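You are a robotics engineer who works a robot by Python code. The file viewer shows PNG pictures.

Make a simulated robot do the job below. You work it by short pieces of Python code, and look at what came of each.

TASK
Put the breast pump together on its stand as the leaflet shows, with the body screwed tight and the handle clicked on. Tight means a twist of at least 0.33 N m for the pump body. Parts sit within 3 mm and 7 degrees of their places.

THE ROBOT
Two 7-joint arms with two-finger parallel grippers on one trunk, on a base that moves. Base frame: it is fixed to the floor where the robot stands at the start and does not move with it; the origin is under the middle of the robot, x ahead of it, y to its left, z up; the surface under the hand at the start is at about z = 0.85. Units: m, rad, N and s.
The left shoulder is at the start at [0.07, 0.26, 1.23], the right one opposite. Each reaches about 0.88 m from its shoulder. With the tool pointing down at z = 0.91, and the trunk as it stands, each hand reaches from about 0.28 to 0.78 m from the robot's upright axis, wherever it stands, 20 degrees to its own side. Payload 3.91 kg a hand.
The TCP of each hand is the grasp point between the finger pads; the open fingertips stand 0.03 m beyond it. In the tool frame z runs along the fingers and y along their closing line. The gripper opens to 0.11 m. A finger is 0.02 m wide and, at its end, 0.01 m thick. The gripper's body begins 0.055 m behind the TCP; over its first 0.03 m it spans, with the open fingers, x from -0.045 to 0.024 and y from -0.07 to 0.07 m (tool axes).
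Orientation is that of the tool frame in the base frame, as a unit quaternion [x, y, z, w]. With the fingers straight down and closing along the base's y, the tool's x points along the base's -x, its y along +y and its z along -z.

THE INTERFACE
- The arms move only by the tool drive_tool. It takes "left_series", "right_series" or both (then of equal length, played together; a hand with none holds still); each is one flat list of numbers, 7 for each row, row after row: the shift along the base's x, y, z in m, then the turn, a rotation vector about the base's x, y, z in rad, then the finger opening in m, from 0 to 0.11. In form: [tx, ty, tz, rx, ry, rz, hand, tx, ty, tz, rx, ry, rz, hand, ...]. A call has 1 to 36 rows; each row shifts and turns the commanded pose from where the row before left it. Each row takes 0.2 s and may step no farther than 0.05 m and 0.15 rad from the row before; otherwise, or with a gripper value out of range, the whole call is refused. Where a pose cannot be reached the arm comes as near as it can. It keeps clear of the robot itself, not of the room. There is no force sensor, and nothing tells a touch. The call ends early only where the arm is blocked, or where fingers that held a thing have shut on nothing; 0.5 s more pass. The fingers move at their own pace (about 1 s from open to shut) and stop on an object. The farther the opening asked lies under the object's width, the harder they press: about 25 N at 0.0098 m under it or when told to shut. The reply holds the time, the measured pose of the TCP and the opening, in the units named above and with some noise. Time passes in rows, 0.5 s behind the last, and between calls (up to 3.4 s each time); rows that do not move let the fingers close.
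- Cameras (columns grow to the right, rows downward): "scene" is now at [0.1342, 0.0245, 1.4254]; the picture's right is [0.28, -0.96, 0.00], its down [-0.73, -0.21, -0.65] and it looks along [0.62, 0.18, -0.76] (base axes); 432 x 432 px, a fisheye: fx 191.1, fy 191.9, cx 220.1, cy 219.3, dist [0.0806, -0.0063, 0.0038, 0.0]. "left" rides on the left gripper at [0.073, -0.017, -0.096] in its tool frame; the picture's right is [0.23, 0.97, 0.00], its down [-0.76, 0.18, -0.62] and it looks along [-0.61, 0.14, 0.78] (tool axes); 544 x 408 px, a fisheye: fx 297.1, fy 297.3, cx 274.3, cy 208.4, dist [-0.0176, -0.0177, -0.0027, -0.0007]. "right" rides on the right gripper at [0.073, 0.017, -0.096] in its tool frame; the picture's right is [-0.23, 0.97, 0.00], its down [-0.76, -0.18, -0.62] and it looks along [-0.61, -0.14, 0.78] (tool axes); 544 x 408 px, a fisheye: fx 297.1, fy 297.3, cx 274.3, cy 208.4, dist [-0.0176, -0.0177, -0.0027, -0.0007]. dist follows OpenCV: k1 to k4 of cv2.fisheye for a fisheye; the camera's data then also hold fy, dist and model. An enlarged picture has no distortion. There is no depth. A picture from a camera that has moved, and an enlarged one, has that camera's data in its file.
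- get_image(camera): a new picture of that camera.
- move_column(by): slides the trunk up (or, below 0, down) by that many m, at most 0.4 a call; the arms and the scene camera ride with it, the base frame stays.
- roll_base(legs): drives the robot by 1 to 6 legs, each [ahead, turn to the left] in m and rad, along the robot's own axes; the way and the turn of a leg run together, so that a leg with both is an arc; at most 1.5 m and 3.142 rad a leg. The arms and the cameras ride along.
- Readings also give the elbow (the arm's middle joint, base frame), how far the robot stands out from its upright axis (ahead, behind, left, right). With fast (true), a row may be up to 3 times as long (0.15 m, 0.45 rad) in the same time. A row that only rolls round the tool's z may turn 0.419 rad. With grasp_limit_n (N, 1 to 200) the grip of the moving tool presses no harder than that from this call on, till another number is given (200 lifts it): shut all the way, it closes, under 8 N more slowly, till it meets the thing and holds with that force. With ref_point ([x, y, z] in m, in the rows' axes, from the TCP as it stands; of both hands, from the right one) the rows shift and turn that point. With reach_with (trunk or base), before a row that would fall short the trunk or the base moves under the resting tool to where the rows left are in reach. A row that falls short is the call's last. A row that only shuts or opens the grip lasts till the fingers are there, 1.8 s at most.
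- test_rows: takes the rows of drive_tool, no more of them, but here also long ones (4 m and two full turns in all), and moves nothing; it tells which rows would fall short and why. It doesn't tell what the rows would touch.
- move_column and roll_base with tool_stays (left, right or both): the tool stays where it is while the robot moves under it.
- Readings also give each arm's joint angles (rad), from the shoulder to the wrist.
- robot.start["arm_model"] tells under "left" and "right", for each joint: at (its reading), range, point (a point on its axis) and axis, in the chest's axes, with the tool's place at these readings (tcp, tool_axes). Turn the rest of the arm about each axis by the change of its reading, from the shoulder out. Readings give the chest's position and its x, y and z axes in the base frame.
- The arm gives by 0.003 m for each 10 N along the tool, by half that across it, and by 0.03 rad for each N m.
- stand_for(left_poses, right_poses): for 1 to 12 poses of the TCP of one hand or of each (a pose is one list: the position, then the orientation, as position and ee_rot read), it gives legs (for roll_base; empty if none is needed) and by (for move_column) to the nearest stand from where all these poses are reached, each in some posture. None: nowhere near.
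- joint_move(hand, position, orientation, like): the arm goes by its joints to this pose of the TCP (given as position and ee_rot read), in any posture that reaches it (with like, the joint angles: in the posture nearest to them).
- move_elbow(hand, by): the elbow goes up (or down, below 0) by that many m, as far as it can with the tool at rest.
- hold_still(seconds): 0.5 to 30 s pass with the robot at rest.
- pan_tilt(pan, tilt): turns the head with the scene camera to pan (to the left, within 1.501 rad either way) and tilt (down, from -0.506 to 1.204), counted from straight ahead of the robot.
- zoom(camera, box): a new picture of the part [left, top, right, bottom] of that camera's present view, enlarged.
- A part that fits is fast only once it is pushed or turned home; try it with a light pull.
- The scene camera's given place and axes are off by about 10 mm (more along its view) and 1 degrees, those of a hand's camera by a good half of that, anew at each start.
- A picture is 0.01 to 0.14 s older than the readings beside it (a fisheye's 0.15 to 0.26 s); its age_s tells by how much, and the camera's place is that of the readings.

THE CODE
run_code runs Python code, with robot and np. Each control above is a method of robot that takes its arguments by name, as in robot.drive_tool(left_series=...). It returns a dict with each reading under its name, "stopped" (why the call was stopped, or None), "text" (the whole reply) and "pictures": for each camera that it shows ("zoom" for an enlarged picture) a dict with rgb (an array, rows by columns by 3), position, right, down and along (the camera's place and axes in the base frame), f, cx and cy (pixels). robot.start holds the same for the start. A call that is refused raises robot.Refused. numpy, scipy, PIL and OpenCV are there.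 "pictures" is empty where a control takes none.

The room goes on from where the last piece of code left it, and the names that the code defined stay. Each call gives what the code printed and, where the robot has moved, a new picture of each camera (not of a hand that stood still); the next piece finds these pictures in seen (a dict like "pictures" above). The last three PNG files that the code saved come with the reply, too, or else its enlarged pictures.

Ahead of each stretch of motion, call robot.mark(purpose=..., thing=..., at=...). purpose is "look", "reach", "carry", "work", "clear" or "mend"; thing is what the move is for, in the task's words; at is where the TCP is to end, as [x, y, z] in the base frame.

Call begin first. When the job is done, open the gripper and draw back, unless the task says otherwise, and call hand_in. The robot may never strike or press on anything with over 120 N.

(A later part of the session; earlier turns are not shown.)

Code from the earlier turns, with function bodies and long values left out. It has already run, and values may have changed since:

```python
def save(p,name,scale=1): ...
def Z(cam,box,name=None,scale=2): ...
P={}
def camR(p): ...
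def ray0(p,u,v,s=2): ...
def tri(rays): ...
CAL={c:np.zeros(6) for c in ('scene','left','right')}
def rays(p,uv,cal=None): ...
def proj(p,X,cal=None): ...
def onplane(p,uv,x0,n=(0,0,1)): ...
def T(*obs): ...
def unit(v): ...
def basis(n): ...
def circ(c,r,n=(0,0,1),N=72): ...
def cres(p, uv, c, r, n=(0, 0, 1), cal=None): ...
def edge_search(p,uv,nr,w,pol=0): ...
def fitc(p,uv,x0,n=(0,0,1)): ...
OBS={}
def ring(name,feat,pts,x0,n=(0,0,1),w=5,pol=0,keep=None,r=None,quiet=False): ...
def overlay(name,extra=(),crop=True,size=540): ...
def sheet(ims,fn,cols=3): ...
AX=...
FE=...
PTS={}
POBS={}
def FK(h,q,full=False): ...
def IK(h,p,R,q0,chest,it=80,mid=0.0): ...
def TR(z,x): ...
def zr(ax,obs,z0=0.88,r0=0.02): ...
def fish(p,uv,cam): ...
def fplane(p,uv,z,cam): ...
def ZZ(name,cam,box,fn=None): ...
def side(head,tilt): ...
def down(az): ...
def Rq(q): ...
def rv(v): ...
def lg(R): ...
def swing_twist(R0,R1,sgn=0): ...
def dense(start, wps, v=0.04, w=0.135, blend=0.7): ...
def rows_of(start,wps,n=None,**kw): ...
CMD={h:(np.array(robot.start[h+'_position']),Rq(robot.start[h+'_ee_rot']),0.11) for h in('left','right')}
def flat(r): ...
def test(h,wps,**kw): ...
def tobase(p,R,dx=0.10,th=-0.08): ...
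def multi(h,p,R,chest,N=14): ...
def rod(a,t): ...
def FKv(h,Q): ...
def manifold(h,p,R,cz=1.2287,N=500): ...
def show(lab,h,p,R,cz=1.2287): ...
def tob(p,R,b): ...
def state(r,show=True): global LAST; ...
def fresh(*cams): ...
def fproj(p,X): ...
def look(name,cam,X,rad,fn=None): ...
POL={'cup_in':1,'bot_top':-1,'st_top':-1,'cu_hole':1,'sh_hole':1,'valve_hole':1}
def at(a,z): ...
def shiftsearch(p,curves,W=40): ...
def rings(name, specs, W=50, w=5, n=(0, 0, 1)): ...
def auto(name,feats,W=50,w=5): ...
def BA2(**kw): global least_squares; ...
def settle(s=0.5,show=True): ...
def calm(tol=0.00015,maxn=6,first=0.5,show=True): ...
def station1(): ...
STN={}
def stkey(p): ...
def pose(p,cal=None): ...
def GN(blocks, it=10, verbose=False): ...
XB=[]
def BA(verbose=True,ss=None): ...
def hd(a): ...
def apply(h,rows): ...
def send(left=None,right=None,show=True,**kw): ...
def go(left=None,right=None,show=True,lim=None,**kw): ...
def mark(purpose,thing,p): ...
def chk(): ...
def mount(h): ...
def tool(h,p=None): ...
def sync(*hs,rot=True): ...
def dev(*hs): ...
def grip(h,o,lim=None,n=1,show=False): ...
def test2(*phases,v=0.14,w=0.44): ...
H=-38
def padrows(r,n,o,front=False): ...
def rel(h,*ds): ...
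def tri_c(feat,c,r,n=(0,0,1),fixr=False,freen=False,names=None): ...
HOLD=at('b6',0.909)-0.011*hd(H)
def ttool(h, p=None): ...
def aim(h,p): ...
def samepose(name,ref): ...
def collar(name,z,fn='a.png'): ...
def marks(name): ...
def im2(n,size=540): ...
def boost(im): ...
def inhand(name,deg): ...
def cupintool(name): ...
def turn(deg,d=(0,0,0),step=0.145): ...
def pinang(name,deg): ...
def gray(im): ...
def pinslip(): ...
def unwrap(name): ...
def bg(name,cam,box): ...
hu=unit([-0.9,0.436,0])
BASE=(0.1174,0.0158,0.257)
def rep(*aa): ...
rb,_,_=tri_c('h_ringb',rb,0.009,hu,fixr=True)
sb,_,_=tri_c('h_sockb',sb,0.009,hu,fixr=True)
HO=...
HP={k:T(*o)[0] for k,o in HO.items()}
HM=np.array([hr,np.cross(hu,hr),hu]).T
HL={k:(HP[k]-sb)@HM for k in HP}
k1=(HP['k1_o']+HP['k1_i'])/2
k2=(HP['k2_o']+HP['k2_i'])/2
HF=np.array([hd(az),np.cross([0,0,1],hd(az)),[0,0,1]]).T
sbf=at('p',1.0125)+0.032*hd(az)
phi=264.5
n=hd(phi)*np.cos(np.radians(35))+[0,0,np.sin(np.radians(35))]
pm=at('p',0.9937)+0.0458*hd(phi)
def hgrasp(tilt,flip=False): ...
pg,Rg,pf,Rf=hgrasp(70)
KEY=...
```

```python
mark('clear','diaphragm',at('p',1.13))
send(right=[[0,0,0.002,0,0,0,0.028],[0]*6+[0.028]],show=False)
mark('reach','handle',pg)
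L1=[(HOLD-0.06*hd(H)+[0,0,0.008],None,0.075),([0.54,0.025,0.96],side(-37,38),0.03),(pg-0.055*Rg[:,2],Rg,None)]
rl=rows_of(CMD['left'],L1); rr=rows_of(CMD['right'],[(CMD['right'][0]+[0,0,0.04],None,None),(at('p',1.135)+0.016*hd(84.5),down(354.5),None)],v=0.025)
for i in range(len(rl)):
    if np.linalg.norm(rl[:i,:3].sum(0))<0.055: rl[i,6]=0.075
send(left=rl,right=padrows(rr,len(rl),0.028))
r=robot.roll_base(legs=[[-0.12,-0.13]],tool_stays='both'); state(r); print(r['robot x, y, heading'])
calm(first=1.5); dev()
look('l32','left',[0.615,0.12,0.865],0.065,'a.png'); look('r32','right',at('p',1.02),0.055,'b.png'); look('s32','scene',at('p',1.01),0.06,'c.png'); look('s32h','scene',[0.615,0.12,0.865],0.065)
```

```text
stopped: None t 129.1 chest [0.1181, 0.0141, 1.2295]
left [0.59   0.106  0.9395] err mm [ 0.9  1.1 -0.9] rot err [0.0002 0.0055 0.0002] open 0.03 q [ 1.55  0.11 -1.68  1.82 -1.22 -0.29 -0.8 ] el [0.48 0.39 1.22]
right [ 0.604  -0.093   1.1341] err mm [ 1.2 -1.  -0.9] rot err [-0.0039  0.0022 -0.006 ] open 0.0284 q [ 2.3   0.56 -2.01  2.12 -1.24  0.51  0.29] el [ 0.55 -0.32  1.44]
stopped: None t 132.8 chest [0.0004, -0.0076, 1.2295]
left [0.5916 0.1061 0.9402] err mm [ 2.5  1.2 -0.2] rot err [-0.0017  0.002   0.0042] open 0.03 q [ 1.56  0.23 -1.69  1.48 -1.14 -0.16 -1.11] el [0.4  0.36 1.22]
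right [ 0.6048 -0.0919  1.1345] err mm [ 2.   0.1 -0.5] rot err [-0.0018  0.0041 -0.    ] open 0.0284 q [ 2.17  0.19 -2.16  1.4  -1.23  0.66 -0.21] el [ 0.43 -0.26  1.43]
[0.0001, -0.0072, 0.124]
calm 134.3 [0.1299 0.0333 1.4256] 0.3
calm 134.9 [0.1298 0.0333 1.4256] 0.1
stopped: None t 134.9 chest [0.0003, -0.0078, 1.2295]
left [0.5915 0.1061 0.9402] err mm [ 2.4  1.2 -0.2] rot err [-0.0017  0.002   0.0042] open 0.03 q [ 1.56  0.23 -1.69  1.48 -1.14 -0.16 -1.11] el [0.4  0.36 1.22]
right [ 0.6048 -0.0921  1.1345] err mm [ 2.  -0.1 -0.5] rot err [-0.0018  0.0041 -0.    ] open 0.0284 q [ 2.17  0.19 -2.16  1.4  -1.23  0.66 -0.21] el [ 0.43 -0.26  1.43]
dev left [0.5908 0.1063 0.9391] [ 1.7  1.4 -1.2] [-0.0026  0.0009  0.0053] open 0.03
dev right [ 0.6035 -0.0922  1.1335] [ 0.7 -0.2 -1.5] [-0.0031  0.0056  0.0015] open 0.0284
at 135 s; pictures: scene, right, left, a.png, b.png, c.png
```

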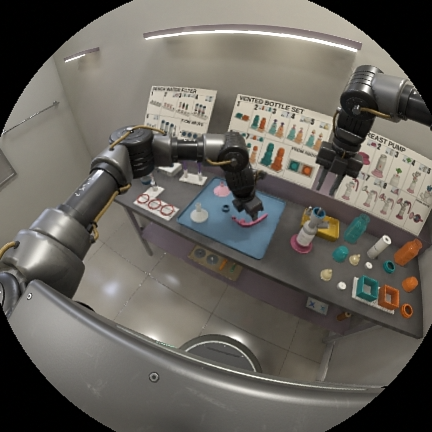

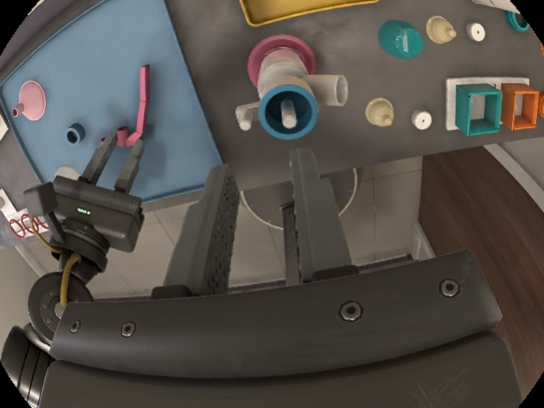

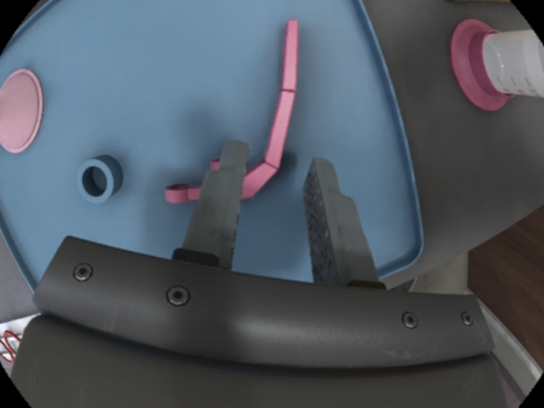

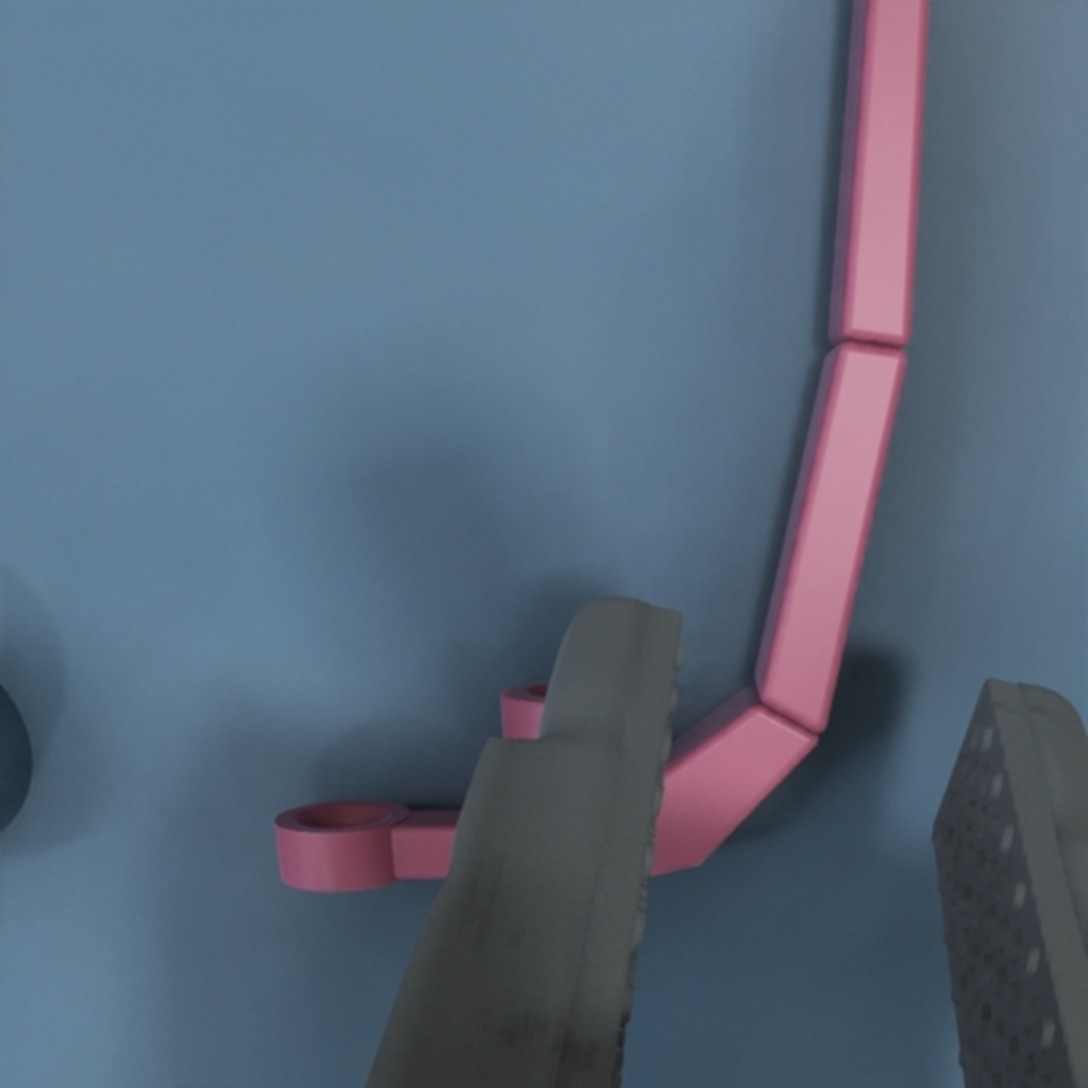

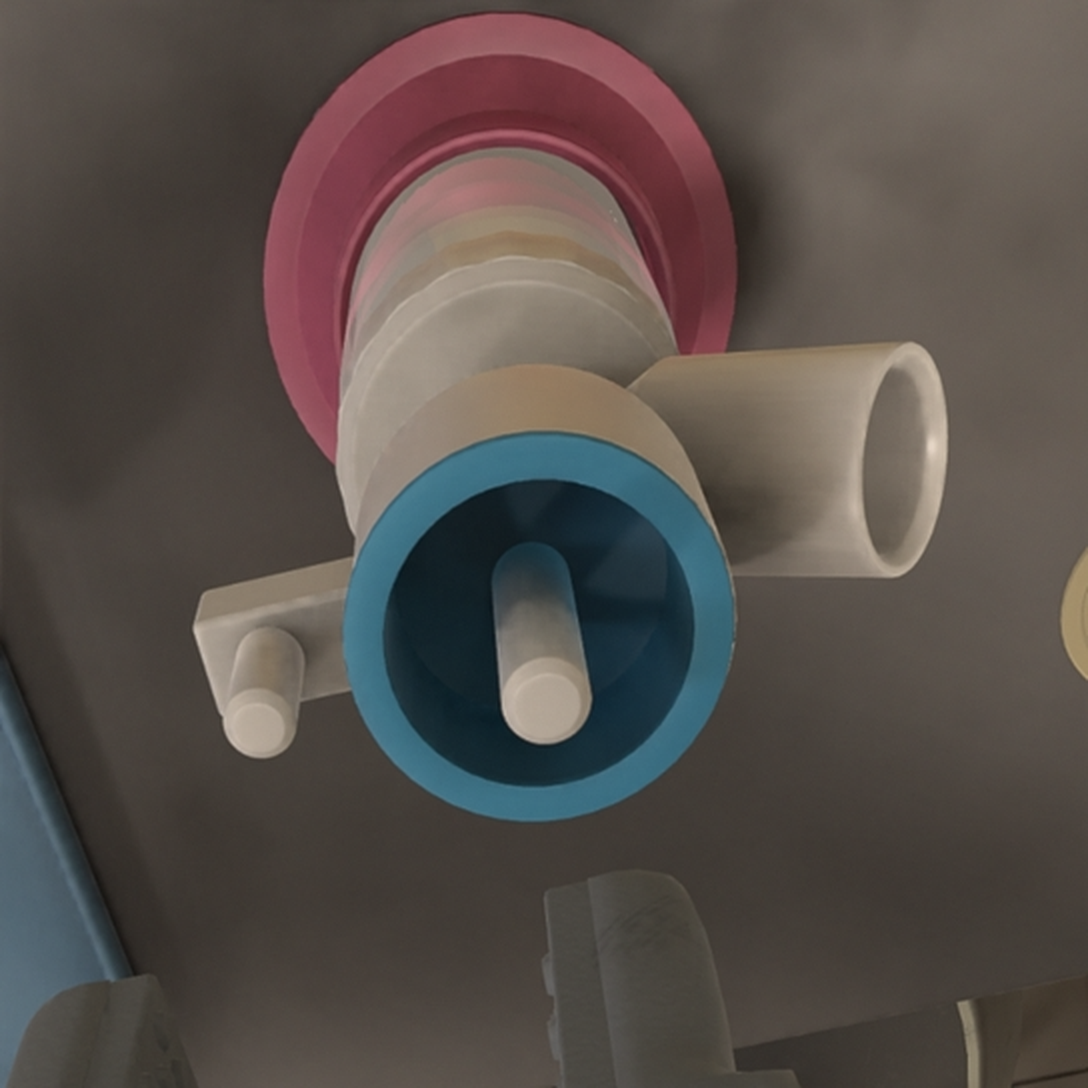

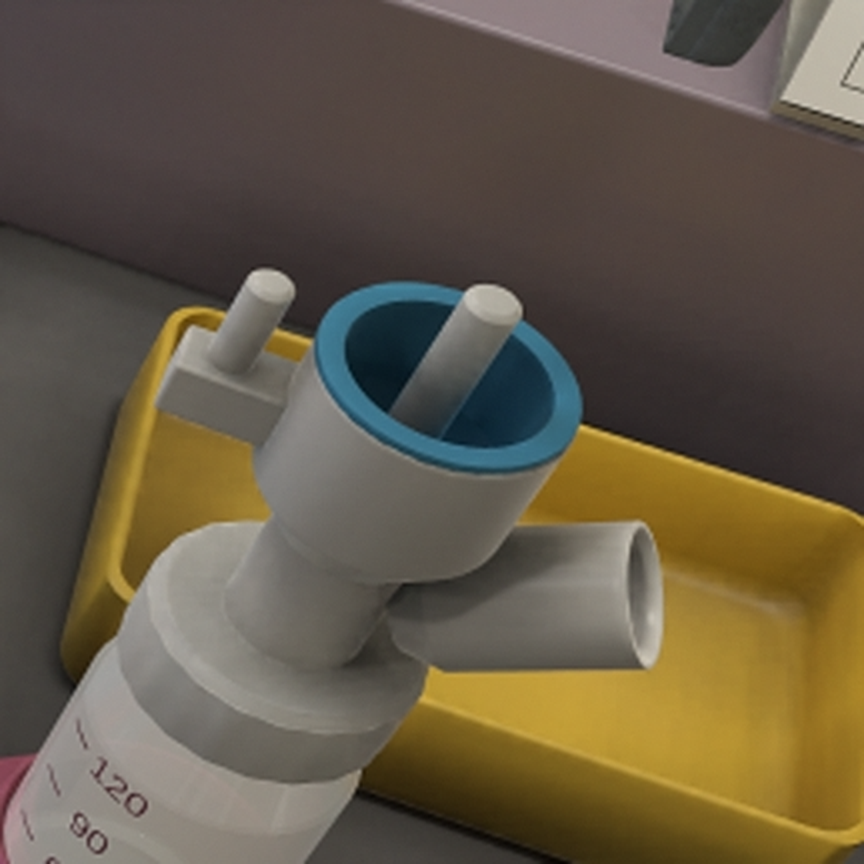

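```python
for k,uv in{'k2_o':(910,345),'k2_i':(836,343),'k1_o':(824,734),'k1_i':(757,701)}.items():
    POBS['lf_'+k]=HO[k]+[('l32',*uv)]; PTS['lf_'+k]=HP[k].copy(); print(k,(onplane(P['l32'],uv,HP[k][2])[0]-HP[k])*1e3)
AX['q']=AX['p'].copy(); FE['q_in']=['q',1.0253,0.0171]; POL['q_in']=1
auto('r32',['q_in'],60); auto('s32',['q_in'],20,3)
POBS['pin3']=[('r32',258,728),('s32',271,285)]; PTS['pin3']=PTS['pin2'].copy()
POBS['stem3']=[('r32',546,706),('s32',493,304)]; PTS['stem3']=at('q',1.043)
look('l32c','left',at('cu',0.86),0.04); auto('l32c',['cu_rim'],60,6)
BA(False); rep('q'); print(PTS['pin3'],PTS['stem3'],CAL['left'],[ (STN[P[n]['_k']]*1e3).round(1) for n in('l32','s32','r32')])
HP.update({k:PTS['lf_'+k] for k in('k1_o','k1_i','k2_o','k2_i')}); k1=(HP['k1_o']+HP['k1_i'])/2; k2=(HP['k2_o']+HP['k2_i'])/2; print(k1,k2,np.degrees(np.arctan2(*(k2-k1)[1::-1])),FE['cu_rim'],FE['sh_rim'],FE['bot_bot'])
tp,tR=ttool('left'); print(tp,(onplane(P['l32'],[(682,612),(988,680)],tp+tR@[0.01,0,0],tR[:,0])-tp)@tR, (np.array([k1,k2])-tp)@tR)
```

```text
k2_o [ 0.692  -0.8762  0.    ]
k2_i [0.2292 0.5556 0.    ]
k1_o [ 0.2757 -0.9275  0.    ]
k1_i [ 0.8868 -0.1745  0.    ]
r32 q_in d mm [-1.4 -0.4  0. ] dr 0.09 72
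s32 q_in d mm [1.2 0.2 0. ] dr 0.02 68
l32c cu_rim d mm [-0.1 -1.2  0. ] dr -0.17 60
q [ 0.6005 -0.1081] [('q_in', array([1.0267, 0.017 ]))]
[ 0.6031 -0.0765  1.0322] [ 0.6002 -0.108   1.044 ] [-0.0006  0.0005  0.0003 -0.0011 -0.0013 -0.0024] [array([-0.1,  0.3, -0.2, -0.1, -0.8, -0.1]), array([ 0.2,  0.1, -0.1, -0.3,  0.8,  0.2]), array([-0.2, -0. ,  0. , -0.1, -0.3, -0.1])]
[0.5923 0.1026 0.8713] [0.6306 0.0736 0.8715] -37.16630945255991 ['cu', np.float64(0.8572076348039936), np.float64(0.03687025261436361)] ['sh', np.float64(0.8567704579327257), np.float64(0.03654389581467131)] ['bot', np.float64(0.8575047599891111), np.float64(0.02597710425179079)]
[0.5907 0.1066 0.9395] [[ 0.01   -0.0155  0.0293]
 [ 0.01    0.0164  0.0288]] [[-0.0198  0.0021  0.0653]
 [ 0.0253  0.0024  0.0816]]
at 135 s; pictures: 525_zoom.png
```

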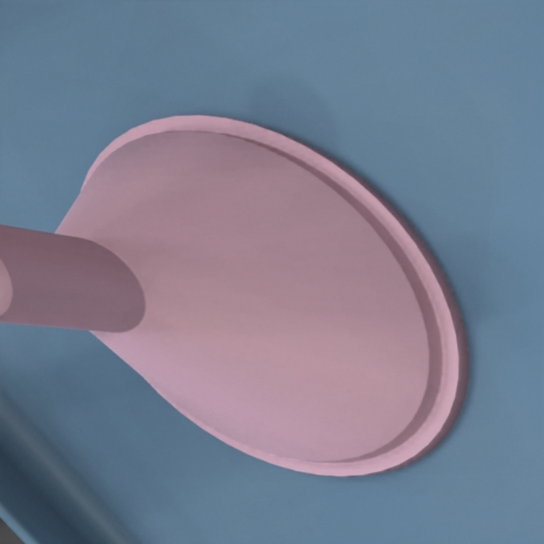

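```python
pg,Rg,pf,Rf=hgrasp(70)
g=aim('left',pg-0.0004*Rg[:,1])
go(left=[(g-0.035*Rg[:,2],None,0.024),(g,None,None)],v=0.018,show=False)
grip('left',0,25); settle(show=False); dev('left')
ZZ('l33','left',[120,100,320,270],'a.png'); look('r33','right',[0.615,0.12,0.865],0.06,'b.png')
```

```text
left opening 0.0086
dev left [0.6052 0.0936 0.889 ] [ 2.1  1.6 -0.6] [0.0002 0.0012 0.0037] open 0.0085
at 138 s; pictures: scene, left, a.png, b.png
```

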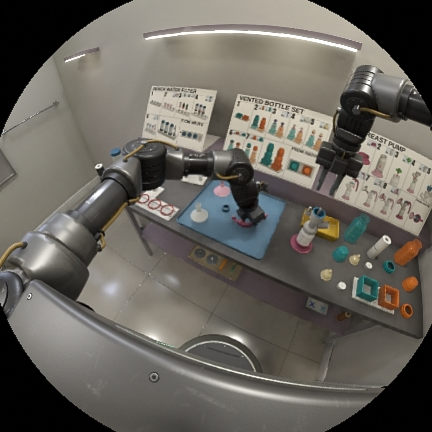

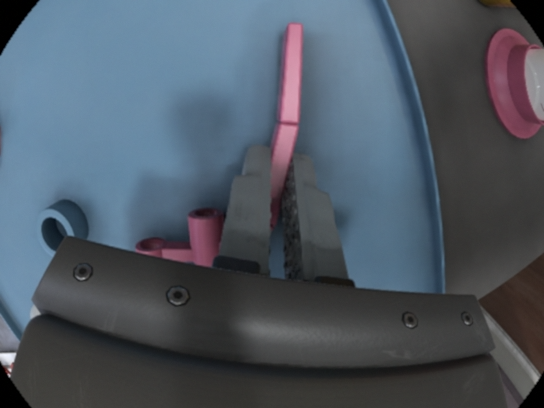

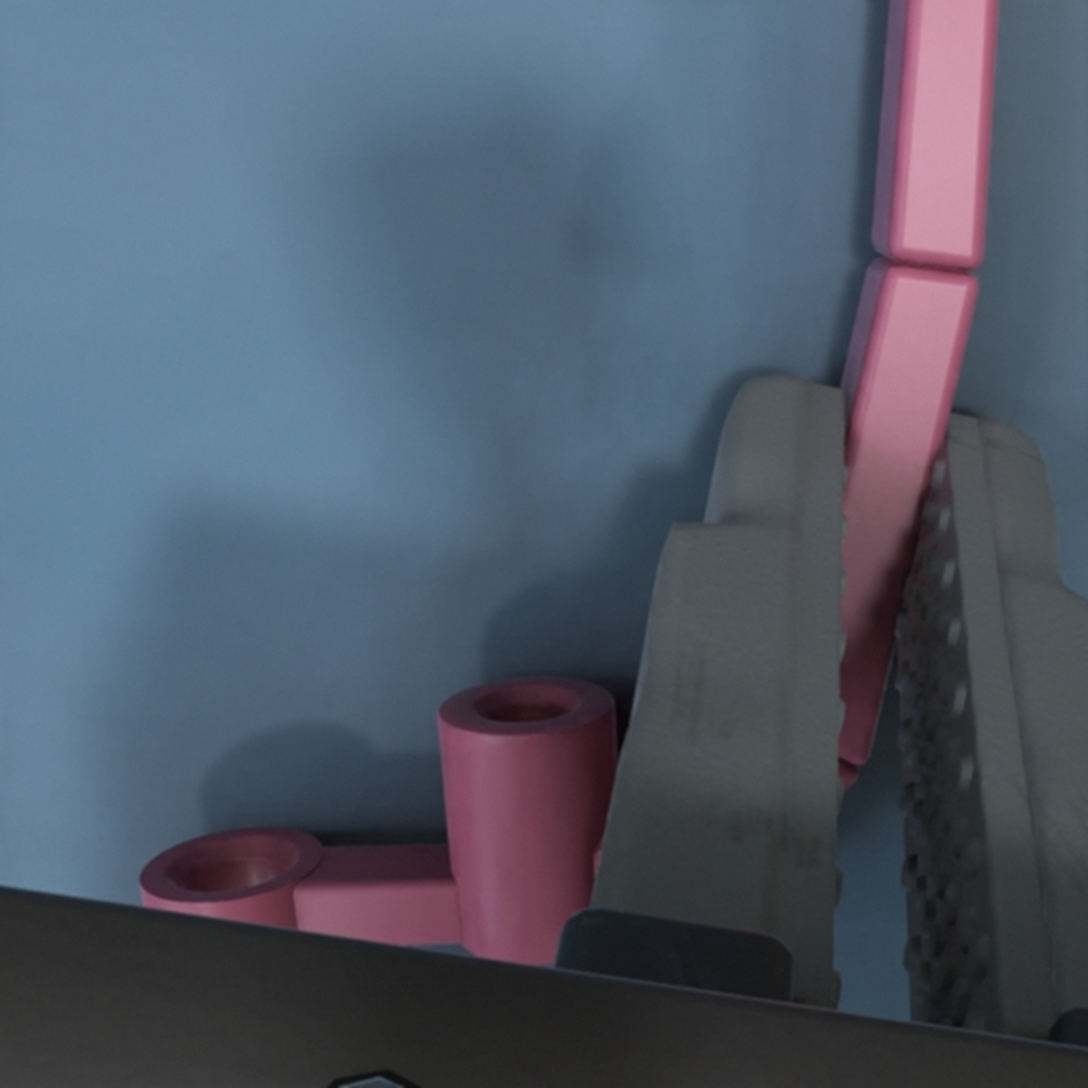

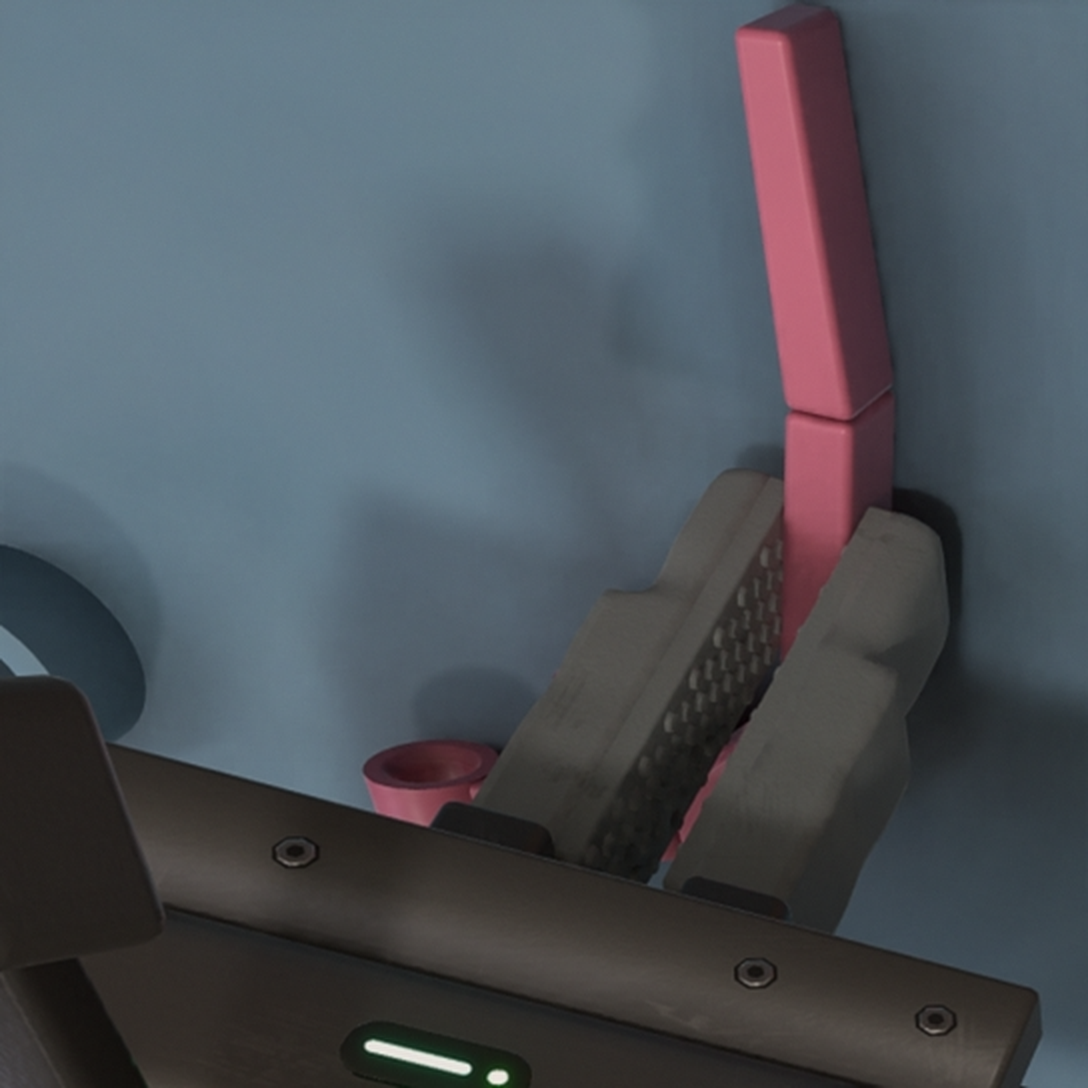

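```python
tp,tR=ttool('left')
o=rings('l33',[('x1',sb,0.009,0),('x2',rb,0.009,0)],40,4,n=hu)
HT_R=tR.T@HM; HT_p=(sb-tp)@tR   # handle frame in the tool
d=PTS['pin3']-PTS['stem3']; az=np.degrees(np.arctan2(d[1],d[0])); print(az)
HF=np.array([hd(az),np.cross([0,0,1],hd(az)),[0,0,1]]).T
Rf=HF@HT_R.T; ph=PTS['pin3']+[0,0,0.007]-Rf@HT_p; print(ph)
ph=aim('left',ph)
W=[(CMD['left'][0]+[0,0,0.06],None,None),(ph+[0,0.11,0.018],Rf,None,-1),(ph+[0,0.005,0.014],None,None),(ph,None,None)]
test('left',W+[(ph-[0,0,0.03],None,None)])
rl=rows_of(CMD['left'],W,w=0.145); p,R,_=CMD['left']
pts=np.array([HL['tip_o'],[-0.041,0,0.018],[-0.041,0,0.026],[0,0,0]])
for x in rl:
    p=p+x[:3];R=rv(x[3:6])@R; X=p+(pts@HT_R.T+HT_p)@R.T; print(X[:,2].round(3),np.linalg.norm(X[:,:2]-AX['q'],axis=1).round(3))
```

```text
l33 x1 d mm [ 0.3  0.6 -1.7] dr 0.01 52
l33 x2 d mm [ 0.4  0.9 -1.5] dr 0.07 60
84.58986738549505
[ 0.5811 -0.0414  1.0254]
13 left hand would fall short: row 11, 12, 13 (row 11: joint 5, 7 at its end (1 is at the shoulder); short by 0.006 m and 0.157 rad; another posture of the arm reaches the last pose; with reach_with the robot looks for a place from which the rows are in reach)
[0.881 0.872 0.872 0.872] [0.17  0.28  0.284 0.236]
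[0.908 0.899 0.899 0.899] [0.17  0.28  0.284 0.236]
[0.932 0.921 0.921 0.922] [0.174 0.28  0.283 0.235]
[0.941 0.925 0.925 0.928] [0.182 0.277 0.28  0.233]
[0.947 0.925 0.925 0.93 ] [0.191 0.273 0.275 0.23 ]
[0.952 0.925 0.925 0.932] [0.2   0.268 0.269 0.226]
[0.957 0.925 0.925 0.934] [0.208 0.262 0.262 0.222]
[0.962 0.925 0.924 0.936] [0.216 0.255 0.254 0.217]
[0.966 0.925 0.924 0.939] [0.223 0.246 0.245 0.212]
[0.969 0.925 0.925 0.941] [0.229 0.237 0.235 0.206]
[0.972 0.926 0.926 0.944] [0.235 0.227 0.224 0.201]
[0.974 0.927 0.927 0.947] [0.24  0.215 0.212 0.194]
[0.975 0.929 0.93  0.951] [0.244 0.204 0.199 0.188]
[0.976 0.932 0.933 0.954] [0.247 0.192 0.187 0.181]
[0.976 0.936 0.938 0.959] [0.25  0.18  0.175 0.175]
[0.975 0.941 0.943 0.964] [0.251 0.167 0.162 0.169]
[0.974 0.948 0.95  0.97 ] [0.251 0.155 0.149 0.163]
[0.972 0.955 0.958 0.976] [0.249 0.143 0.137 0.157]
[0.97  0.963 0.968 0.982] [0.247 0.132 0.127 0.152]
[0.968 0.973 0.978 0.99 ] [0.244 0.122 0.116 0.148]
[0.966 0.985 0.99  0.998] [0.239 0.113 0.108 0.144]
[0.964 0.996 1.002 1.006] [0.234 0.106 0.101 0.141]
[0.962 1.009 1.015 1.014] [0.227 0.1   0.096 0.139]
[0.961 1.022 1.03  1.023] [0.22  0.097 0.093 0.138]
[0.961 1.037 1.044 1.033] [0.211 0.095 0.092 0.137]
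[0.962 1.05  1.058 1.042] [0.202 0.095 0.093 0.138]
[0.963 1.064 1.072 1.05 ] [0.193 0.096 0.095 0.138]
[0.965 1.073 1.081 1.056] [0.173 0.086 0.085 0.127]
[0.964 1.074 1.082 1.056] [0.137 0.052 0.052 0.093]
[0.961 1.071 1.079 1.053] [0.101 0.016 0.016 0.056]
[0.952 1.063 1.071 1.045] [0.079 0.007 0.007 0.034]
[0.948 1.058 1.066 1.04 ] [0.075 0.011 0.011 0.03 ]
at 138 s; pictures: scene
```

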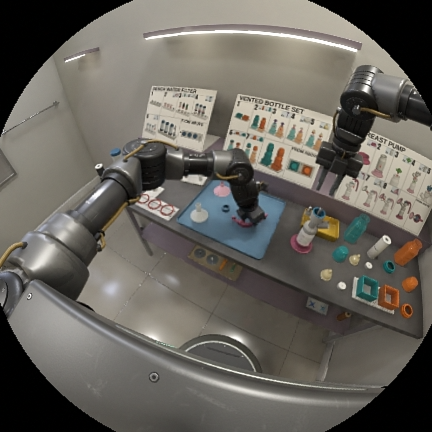

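```python
up=(CMD['left'][0]+[0,0,0.06],None,None); tail=[(ph+[0,0.005,0.014],Rf,None),(ph,None,None),(ph-[0,0,0.03],None,None)]
def rolled(R,deg): return R@rv([0,0,np.radians(deg)])
C={'plus':[up,(ph+[0,0.11,0.018],Rf,None,1)],
'A':[up,([0.59,0.09,1.0],rolled(side(-50,20),-90),None,-1),(ph+[0,0.09,0.018],Rf,None,-1)],
'B':[up,([0.60,0.08,0.99],rolled(side(-45,12),-40),None,-1),(ph+[0,0.09,0.018],Rf,None,-1)],
'C':[up,([0.60,0.07,1.03],rv([0,0,-0.6])@Rf,None,-1),(ph+[0,0.05,0.018],Rf,None)]}
for k,w in C.items(): print(k,end=' '); test('left',w+tail)
BASE=(0.0003,-0.0078,0.126)
show('pl','left',*tob(ph,Rf,BASE))
```

```text
plus 11 every row is in reach
A 13 every row is in reach
B 13 every row is in reach
C 13 every row is in reach
pl n=90
    j5<-.6 mg 0.37 [ 1.18 -0.03 -1.45  1.73 -0.62 -1.63  1.81] el [0.42 0.22 1.09]
    mid mg 0.39 [ 1.23 -0.   -1.63  1.76 -0.04 -1.62  1.42] el [0.43 0.23 1.1 ]
    j5>.6 mg 0.36 [ 1.29 -0.04 -1.84  1.73  0.62 -1.63  0.97] el [0.43 0.22 1.12]
at 138 s; pictures: scene
```

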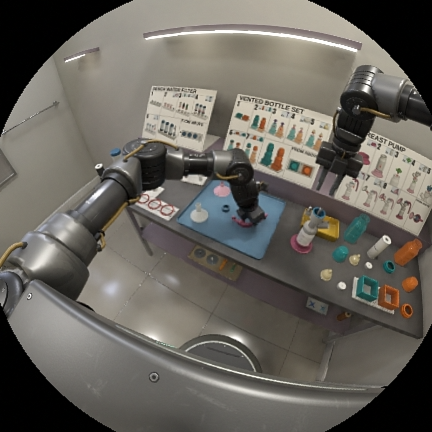

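```python
pert=[(ph,rv(v)@Rf,None) for v in([0.1,0,0],[-0.1,0,0],[0,0.1,0],[0,-0.1,0],[0,0,0.1],[0,0,-0.1])]+[(ph-0.06*Rf[:,2]-[0,0,0.03],Rf,None)]
C['D']=[up,([0.59,0.08,1.035],rv([0,0,-0.4])@Rf,None,-1)]
for k in('plus','D'):
    print(k,end=' '); test('left',C[k]+tail+pert)
    rl=rows_of(CMD['left'],C[k]+tail[:2],w=0.145); print(len(rl),robot.test_rows(left_series=flat(rl[:36]))['text'])
    p,R,_=CMD['left']
    for i,x in enumerate(rl):
        p=p+x[:3];R=rv(x[3:6])@R; X=p+(pts@HT_R.T+HT_p)@R.T
        if i%4==0 or i>len(rl)-7: print(X[:,2].round(3),np.linalg.norm(X[:,:2]-AX['q'],axis=1).round(3),(p+R@[0.085,-0.02,-0.1]).round(2))
```

```text
plus 15 left hand would fall short: row 15 (row 15: joint 2, 5 at its end (1 is at the shoulder); short by 0.057 m and 0.017 rad; another posture of the arm reaches the last pose; with reach_with the robot looks for a place from which the rows are in reach)
28 every row is in reach
[0.881 0.872 0.872 0.872] [0.17  0.28  0.284 0.236] [0.65 0.08 1.02]
[0.948 0.947 0.946 0.94 ] [0.148 0.277 0.282 0.233] [0.62 0.05 1.09]
[0.959 0.994 0.994 0.973] [0.122 0.257 0.263 0.223] [0.56 0.02 1.09]
[0.957 1.042 1.045 1.008] [0.117 0.218 0.226 0.203] [0.51 0.01 1.07]
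[0.95  1.075 1.08  1.036] [0.134 0.169 0.175 0.178] [0.47 0.02 1.03]
[0.953 1.084 1.091 1.053] [0.162 0.122 0.124 0.153] [0.46 0.04 1.  ]
[0.961 1.079 1.087 1.057] [0.178 0.104 0.105 0.143] [0.45 0.06 1.  ]
[0.964 1.076 1.084 1.057] [0.171 0.087 0.087 0.127] [0.46 0.05 0.99]
[0.964 1.074 1.082 1.056] [0.139 0.054 0.054 0.095] [0.46 0.02 0.99]
[0.961 1.071 1.079 1.053] [0.101 0.016 0.016 0.056] [ 0.46 -0.02  0.99]
[0.952 1.063 1.071 1.045] [0.079 0.007 0.007 0.034] [ 0.46 -0.04  0.98]
[0.948 1.058 1.066 1.04 ] [0.075 0.011 0.011 0.03 ] [ 0.46 -0.04  0.98]
D 16 every row is in reach
30 every row is in reach
[0.881 0.872 0.872 0.872] [0.17  0.28  0.284 0.236] [0.65 0.08 1.02]
[0.947 0.922 0.922 0.929] [0.191 0.273 0.275 0.23 ] [0.65 0.11 1.08]
[0.964 0.92  0.92  0.937] [0.223 0.245 0.244 0.212] [0.62 0.16 1.08]
[0.968 0.929 0.931 0.951] [0.243 0.203 0.2   0.188] [0.58 0.19 1.07]
[0.961 0.957 0.961 0.975] [0.245 0.157 0.153 0.164] [0.54 0.2  1.03]
[0.953 1.004 1.011 1.008] [0.228 0.123 0.119 0.149] [0.5  0.18 1.  ]
[0.955 1.06  1.068 1.044] [0.193 0.11  0.11  0.144] [0.48 0.13 0.99]
[0.957 1.067 1.075 1.049] [0.169 0.089 0.089 0.125] [0.47 0.1  0.99]
[0.959 1.069 1.077 1.051] [0.135 0.053 0.053 0.09 ] [0.46 0.05 0.99]
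[0.959 1.069 1.077 1.051] [0.1   0.016 0.016 0.055] [ 0.46 -0.01  0.99]
[0.952 1.062 1.07  1.044] [0.079 0.008 0.008 0.034] [ 0.46 -0.04  0.98]
[0.948 1.058 1.066 1.04 ] [0.075 0.011 0.011 0.03 ] [ 0.46 -0.04  0.98]
at 138 s; pictures: scene
```

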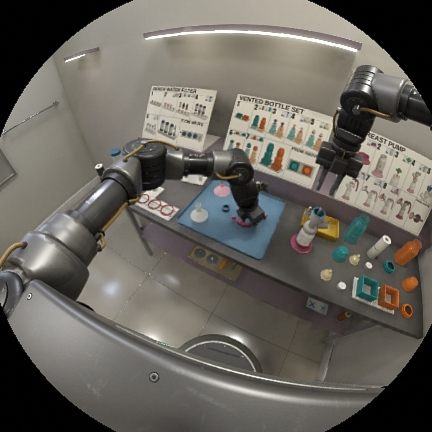

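```python
mark('carry','handle',ph-[0,0,0.026])
go(left=C['D']+tail[:2],w=0.145,v=0.035); calm(show=False); dev()
ZZ('l34','left',[120,100,320,270],'a.png'); look('r34','right',at('q',1.04)+[0,0.02,0],0.045,'b.png'); look('s34','scene',at('q',1.035)+[0,0.02,0],0.05,'c.png')
```

```text
stopped: None t 144.1 chest [0.0005, -0.0077, 1.2295]
left [ 0.5801 -0.0422  1.0239] err mm [ 1.1  0.8 -2.1] rot err [-0.0063 -0.0011 -0.0012] open 0.0085 q [ 1.28 -0.03 -1.82  1.74  0.55 -1.62  1.03] el [0.4  0.26 1.12]
right [ 0.6049 -0.0918  1.1344] err mm [ 2.1  0.2 -0.6] rot err [-0.0018  0.0041 -0.    ] open 0.0284 q [ 2.17  0.19 -2.16  1.4  -1.23  0.66 -0.21] el [ 0.43 -0.26  1.43]
dev left [ 0.5798 -0.0441  1.0245] [ 0.8 -1.1 -1.5] [-0.0029 -0.0029 -0.0032] open 0.0085
dev right [ 0.6035 -0.0923  1.1335] [ 0.7 -0.4 -1.5] [-0.0029  0.0057  0.0014] open 0.0284
at 145 s; pictures: scene, left, a.png, b.png, c.png
```

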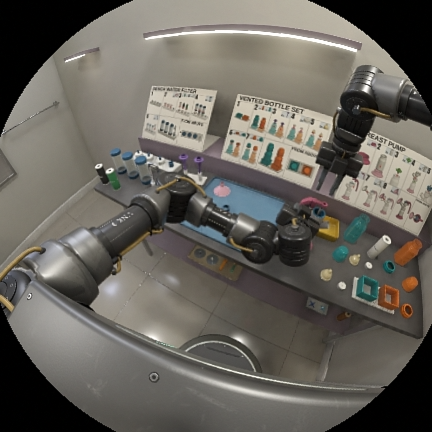

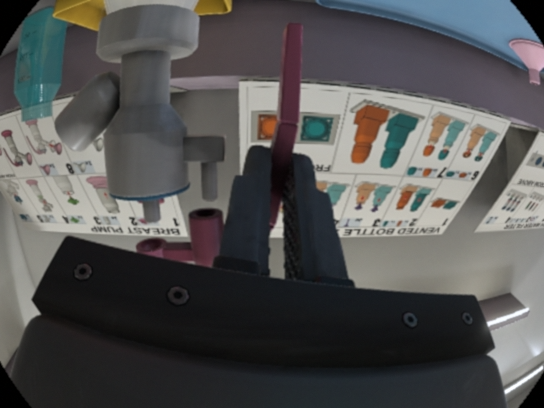

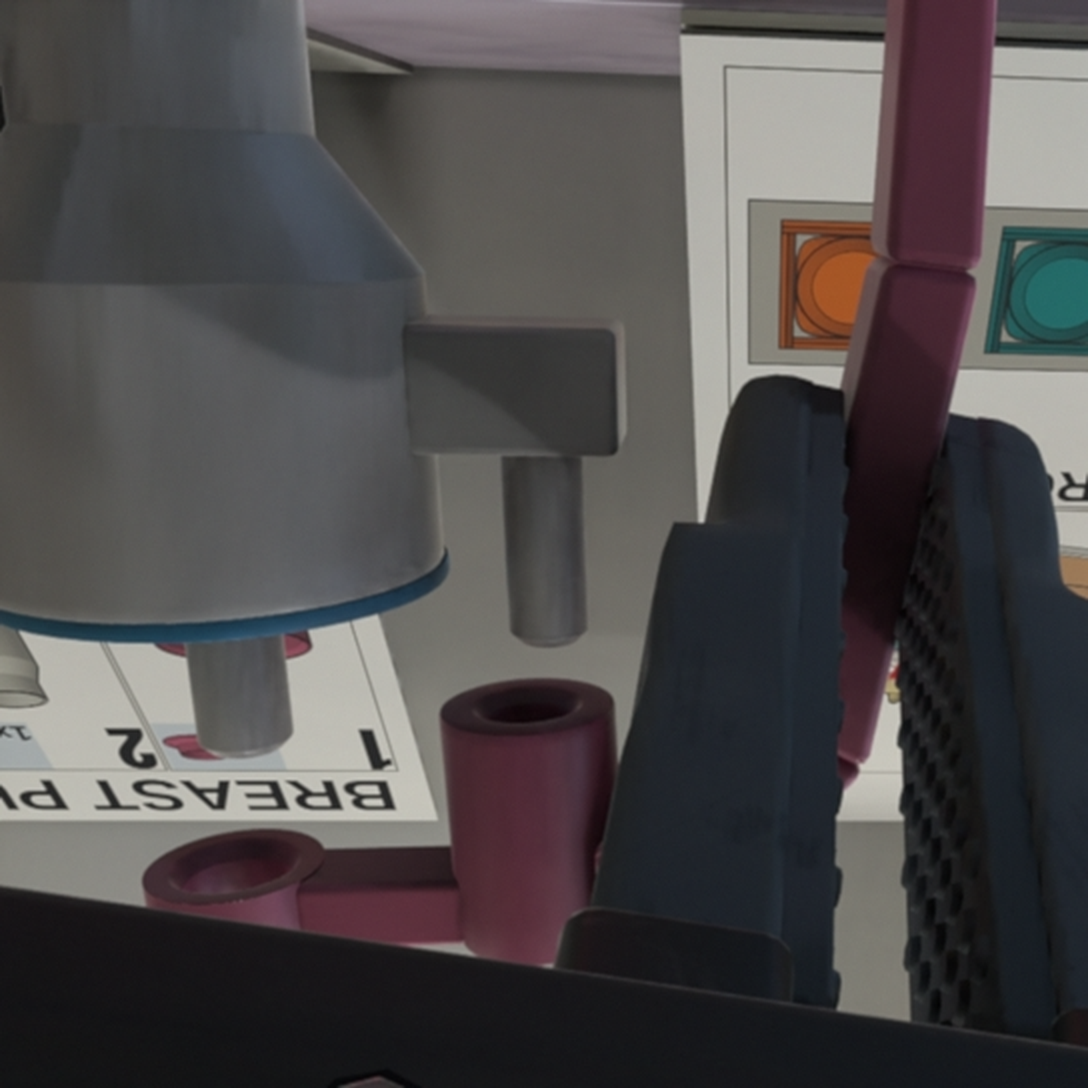

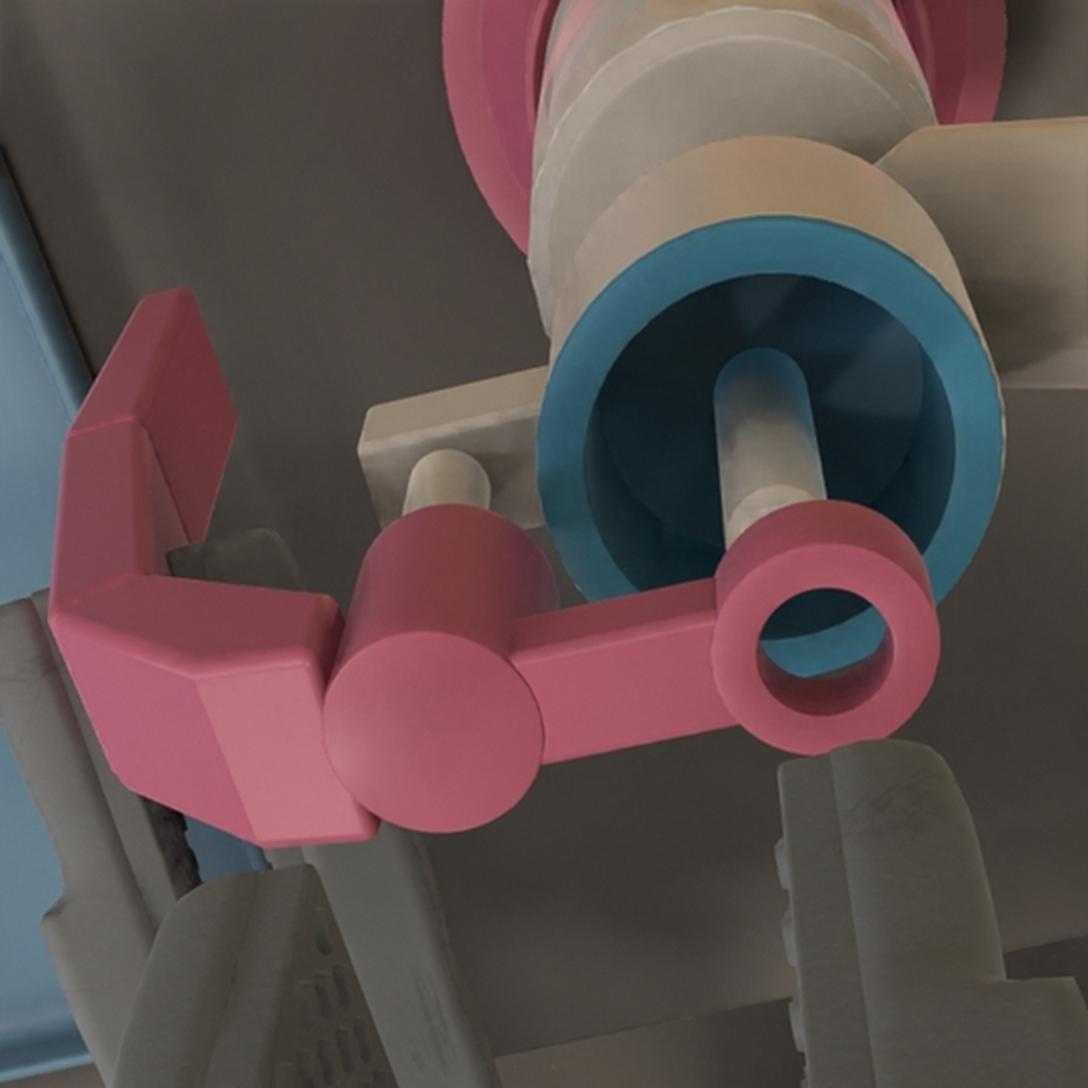

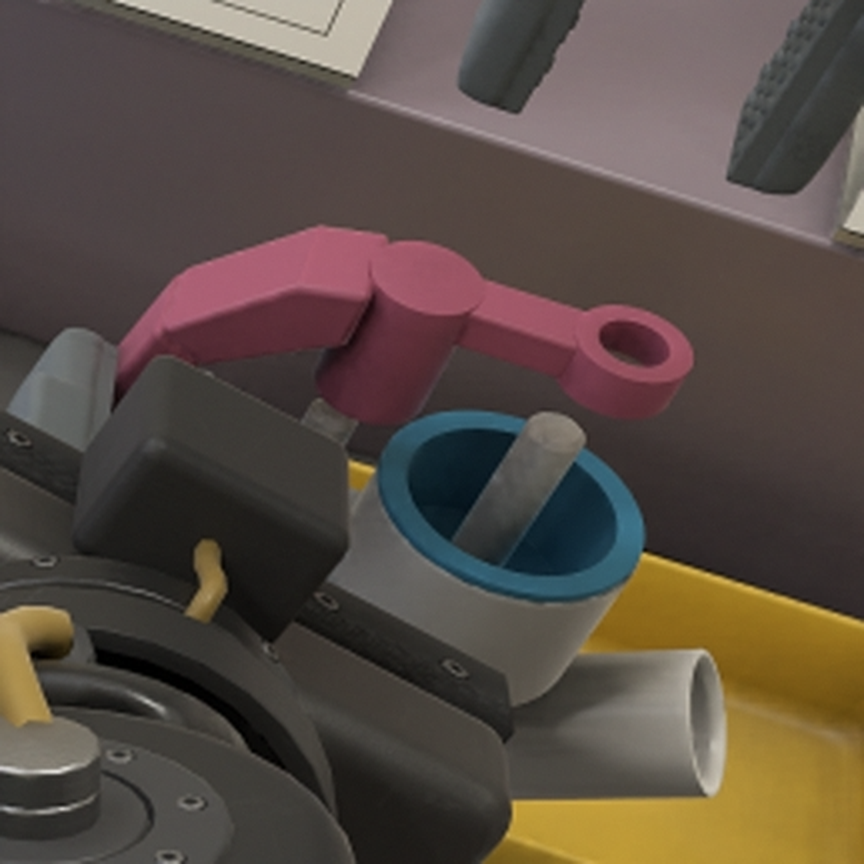

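```python
POBS['pin3'].append(('l34',549,639)); POBS['stem3']+= [('l34',246,744),('s34',557,432)]
auto('r34',['q_in'],20); auto('s34',['q_in'],12,3)
tp,tR=ttool('left'); sb_=tp+tR@HT_p; M_=tR@HT_R
HC={'hsb':([0,0,0],0.009),'hrb':([-0.032,0,0.018],0.009),'hst':([0,0,0.026],0.009),'hrt':([-0.032,0,0.026],0.009),'hri':([-0.032,0,0.026],0.0054)}
def hc(f): return sb_+M_@HC[f][0]
ring('l34','hsb',[(441,711),(530,679),(615,702),(530,733)],hc('hsb'),w=3)
ring('l34','hrb',[(143,886),(250,830),(326,853),(200,902)],hc('hrb'),w=3)
ring('r34','hst',[(324,720),(432,631),(543,735),(436,832)],hc('hst'),w=4)
ring('r34','hrt',[(712,655),(825,543),(941,640),(815,754)],hc('hrt'),w=4)
ring('r34','hri',[(757,655),(825,587),(894,648),(825,716)],hc('hri'),w=4)
ring('s34','hst',[(369,270),(415,241),(484,290),(438,317)],hc('hst'),w=3)
ring('s34','hrt',[(577,337),(622,306),(693,358),(648,386)],hc('hrt'),w=3)
ring('s34','hri',[(599,338),(627,321),(669,352),(642,367)],hc('hri'),w=3)
def hfit(names):
    global XB
    x=np.zeros(6)
    def fun(k):
        M=rv(x[3:]*10)@M_; c,r=HC[k[1]]; res=cres(P[k[0]],OBS[k][::2],sb_+x[:3]+M@c,r,M[:,2]); return (res-0.7*res.mean())/2
    XB=[(k,lambda k=k:fun(k),[x,STN.setdefault(stkey(P[k[0]]),np.zeros(6))],True) for k in OBS if k[0] in names and k[1] in HC]
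    BA(False); print([(b[0],round(float(b[1]().std()*2),1)) for b in XB]); XB=[]
    M=rv(x[3:]*10)@M_; s=sb_+x[:3]
    print('socket-pin',((s-PTS['pin3'])*1e3).round(1),'ring-stem',((s+M@HC['hrb'][0]-PTS['stem3'])*1e3).round(1),'u',M[:,2]); return s,M
s_,Mh=hfit(('l34','r34','s34'))
print(PTS['pin3'],PTS['stem3'],AX['q'],[(n,proj(P[n],PTS[q])[0]-[u,v]) for q in('pin3','stem3') for n,u,v in POBS[q]])
print('block top',onplane(P['l34'],[(540,455)],PTS['pin3']-0.006*hd(az-90),hd(az-90)))
```

```text
r34 q_in d mm [-0.1 -0.3 -0. ] dr 0.04 60
s34 q_in d mm [ 0.1  0.8 -0. ] dr 0.00 68
l34 hsb c [ 0.6029 -0.0798  1.0385] r 0.0089 n 59 rms 0.57
l34 hrb c [ 0.5994 -0.1115  1.0566] r 0.0090 n 65 rms 0.94
r34 hst c [ 0.6021 -0.0786  1.0645] r 0.0090 n 56 rms 0.65
r34 hrt c [ 0.5987 -0.1106  1.0646] r 0.0090 n 60 rms 0.66
r34 hri c [ 0.5987 -0.1106  1.0646] r 0.0054 n 72 rms 0.27
s34 hst c [ 0.6045 -0.0783  1.0645] r 0.0090 n 56 rms 0.60
s34 hrt c [ 0.6022 -0.1103  1.0646] r 0.0090 n 68 rms 0.60
s34 hri c [ 0.6022 -0.1103  1.0646] r 0.0054 n 72 rms 0.39
[(('l34', 'hsb'), 0.7), (('l34', 'hrb'), 1.1), (('r34', 'hst'), 0.7), (('r34', 'hrt'), 0.6), (('r34', 'hri'), 0.5), (('s34', 'hst'), 0.7), (('s34', 'hrt'), 1.0), (('s34', 'hri'), 0.9)]
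socket-pin [-0.3 -2.6  7.4] ring-stem [-0.4 -2.5 14.1] u [-0.0026  0.015   0.9999]
[ 0.6029 -0.0766  1.0322] [ 0.5999 -0.1083  1.044 ] [ 0.6003 -0.1084] [('r32', array([0.239 , 0.3174])), ('s32', array([-0.2497, -0.8333])), ('l34', array([-0.1581, -0.3716])), ('r32', array([0.5721, 0.5594])), ('s32', array([ 0.5224, -0.2539])), ('l34', array([ 0.1801, -0.6892])), ('s34', array([-0.6186, -0.6008]))]
block top [[ 0.597  -0.0753  1.0119]]
at 145 s; pictures: none, as the robot has not moved
```

```python
def about(h,pt,dp,dr):
    # new command that turns the held thing by dr about pt and shifts it by dp
    p,R,o=CMD[h]; tp=ttool(h)[0]; M=rv(dr); return p+(M@(tp-pt)+pt-tp)+dp, M@R
p1,R1=about('left',s_,[0.0003,0.0026,-0.004],np.cross(Mh[:,2],[0,0,1]))
go(left=[(p1,R1,None),(p1-[0,0,0.013],None,None)],v=0.005,show=False); settle(show=False); dev('left')
ZZ('l35','left',[120,100,320,270],'a.png'); look('r35','right',at('q',1.04)+[0,0.02,0],0.045,'b.png'); o=rings('r35',[('x',at('q',FE['q_in'][1]),0.017,1)],30)
```

```text
dev left [ 0.579  -0.0395  1.0102] [-0.2  0.7  0.6] [-0.0016  0.0038 -0.0032] open 0.0085
r35 x d mm [-0.7  0.7 -0. ] dr 0.19 49
at 147 s; pictures: scene, left, a.png, b.png
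```

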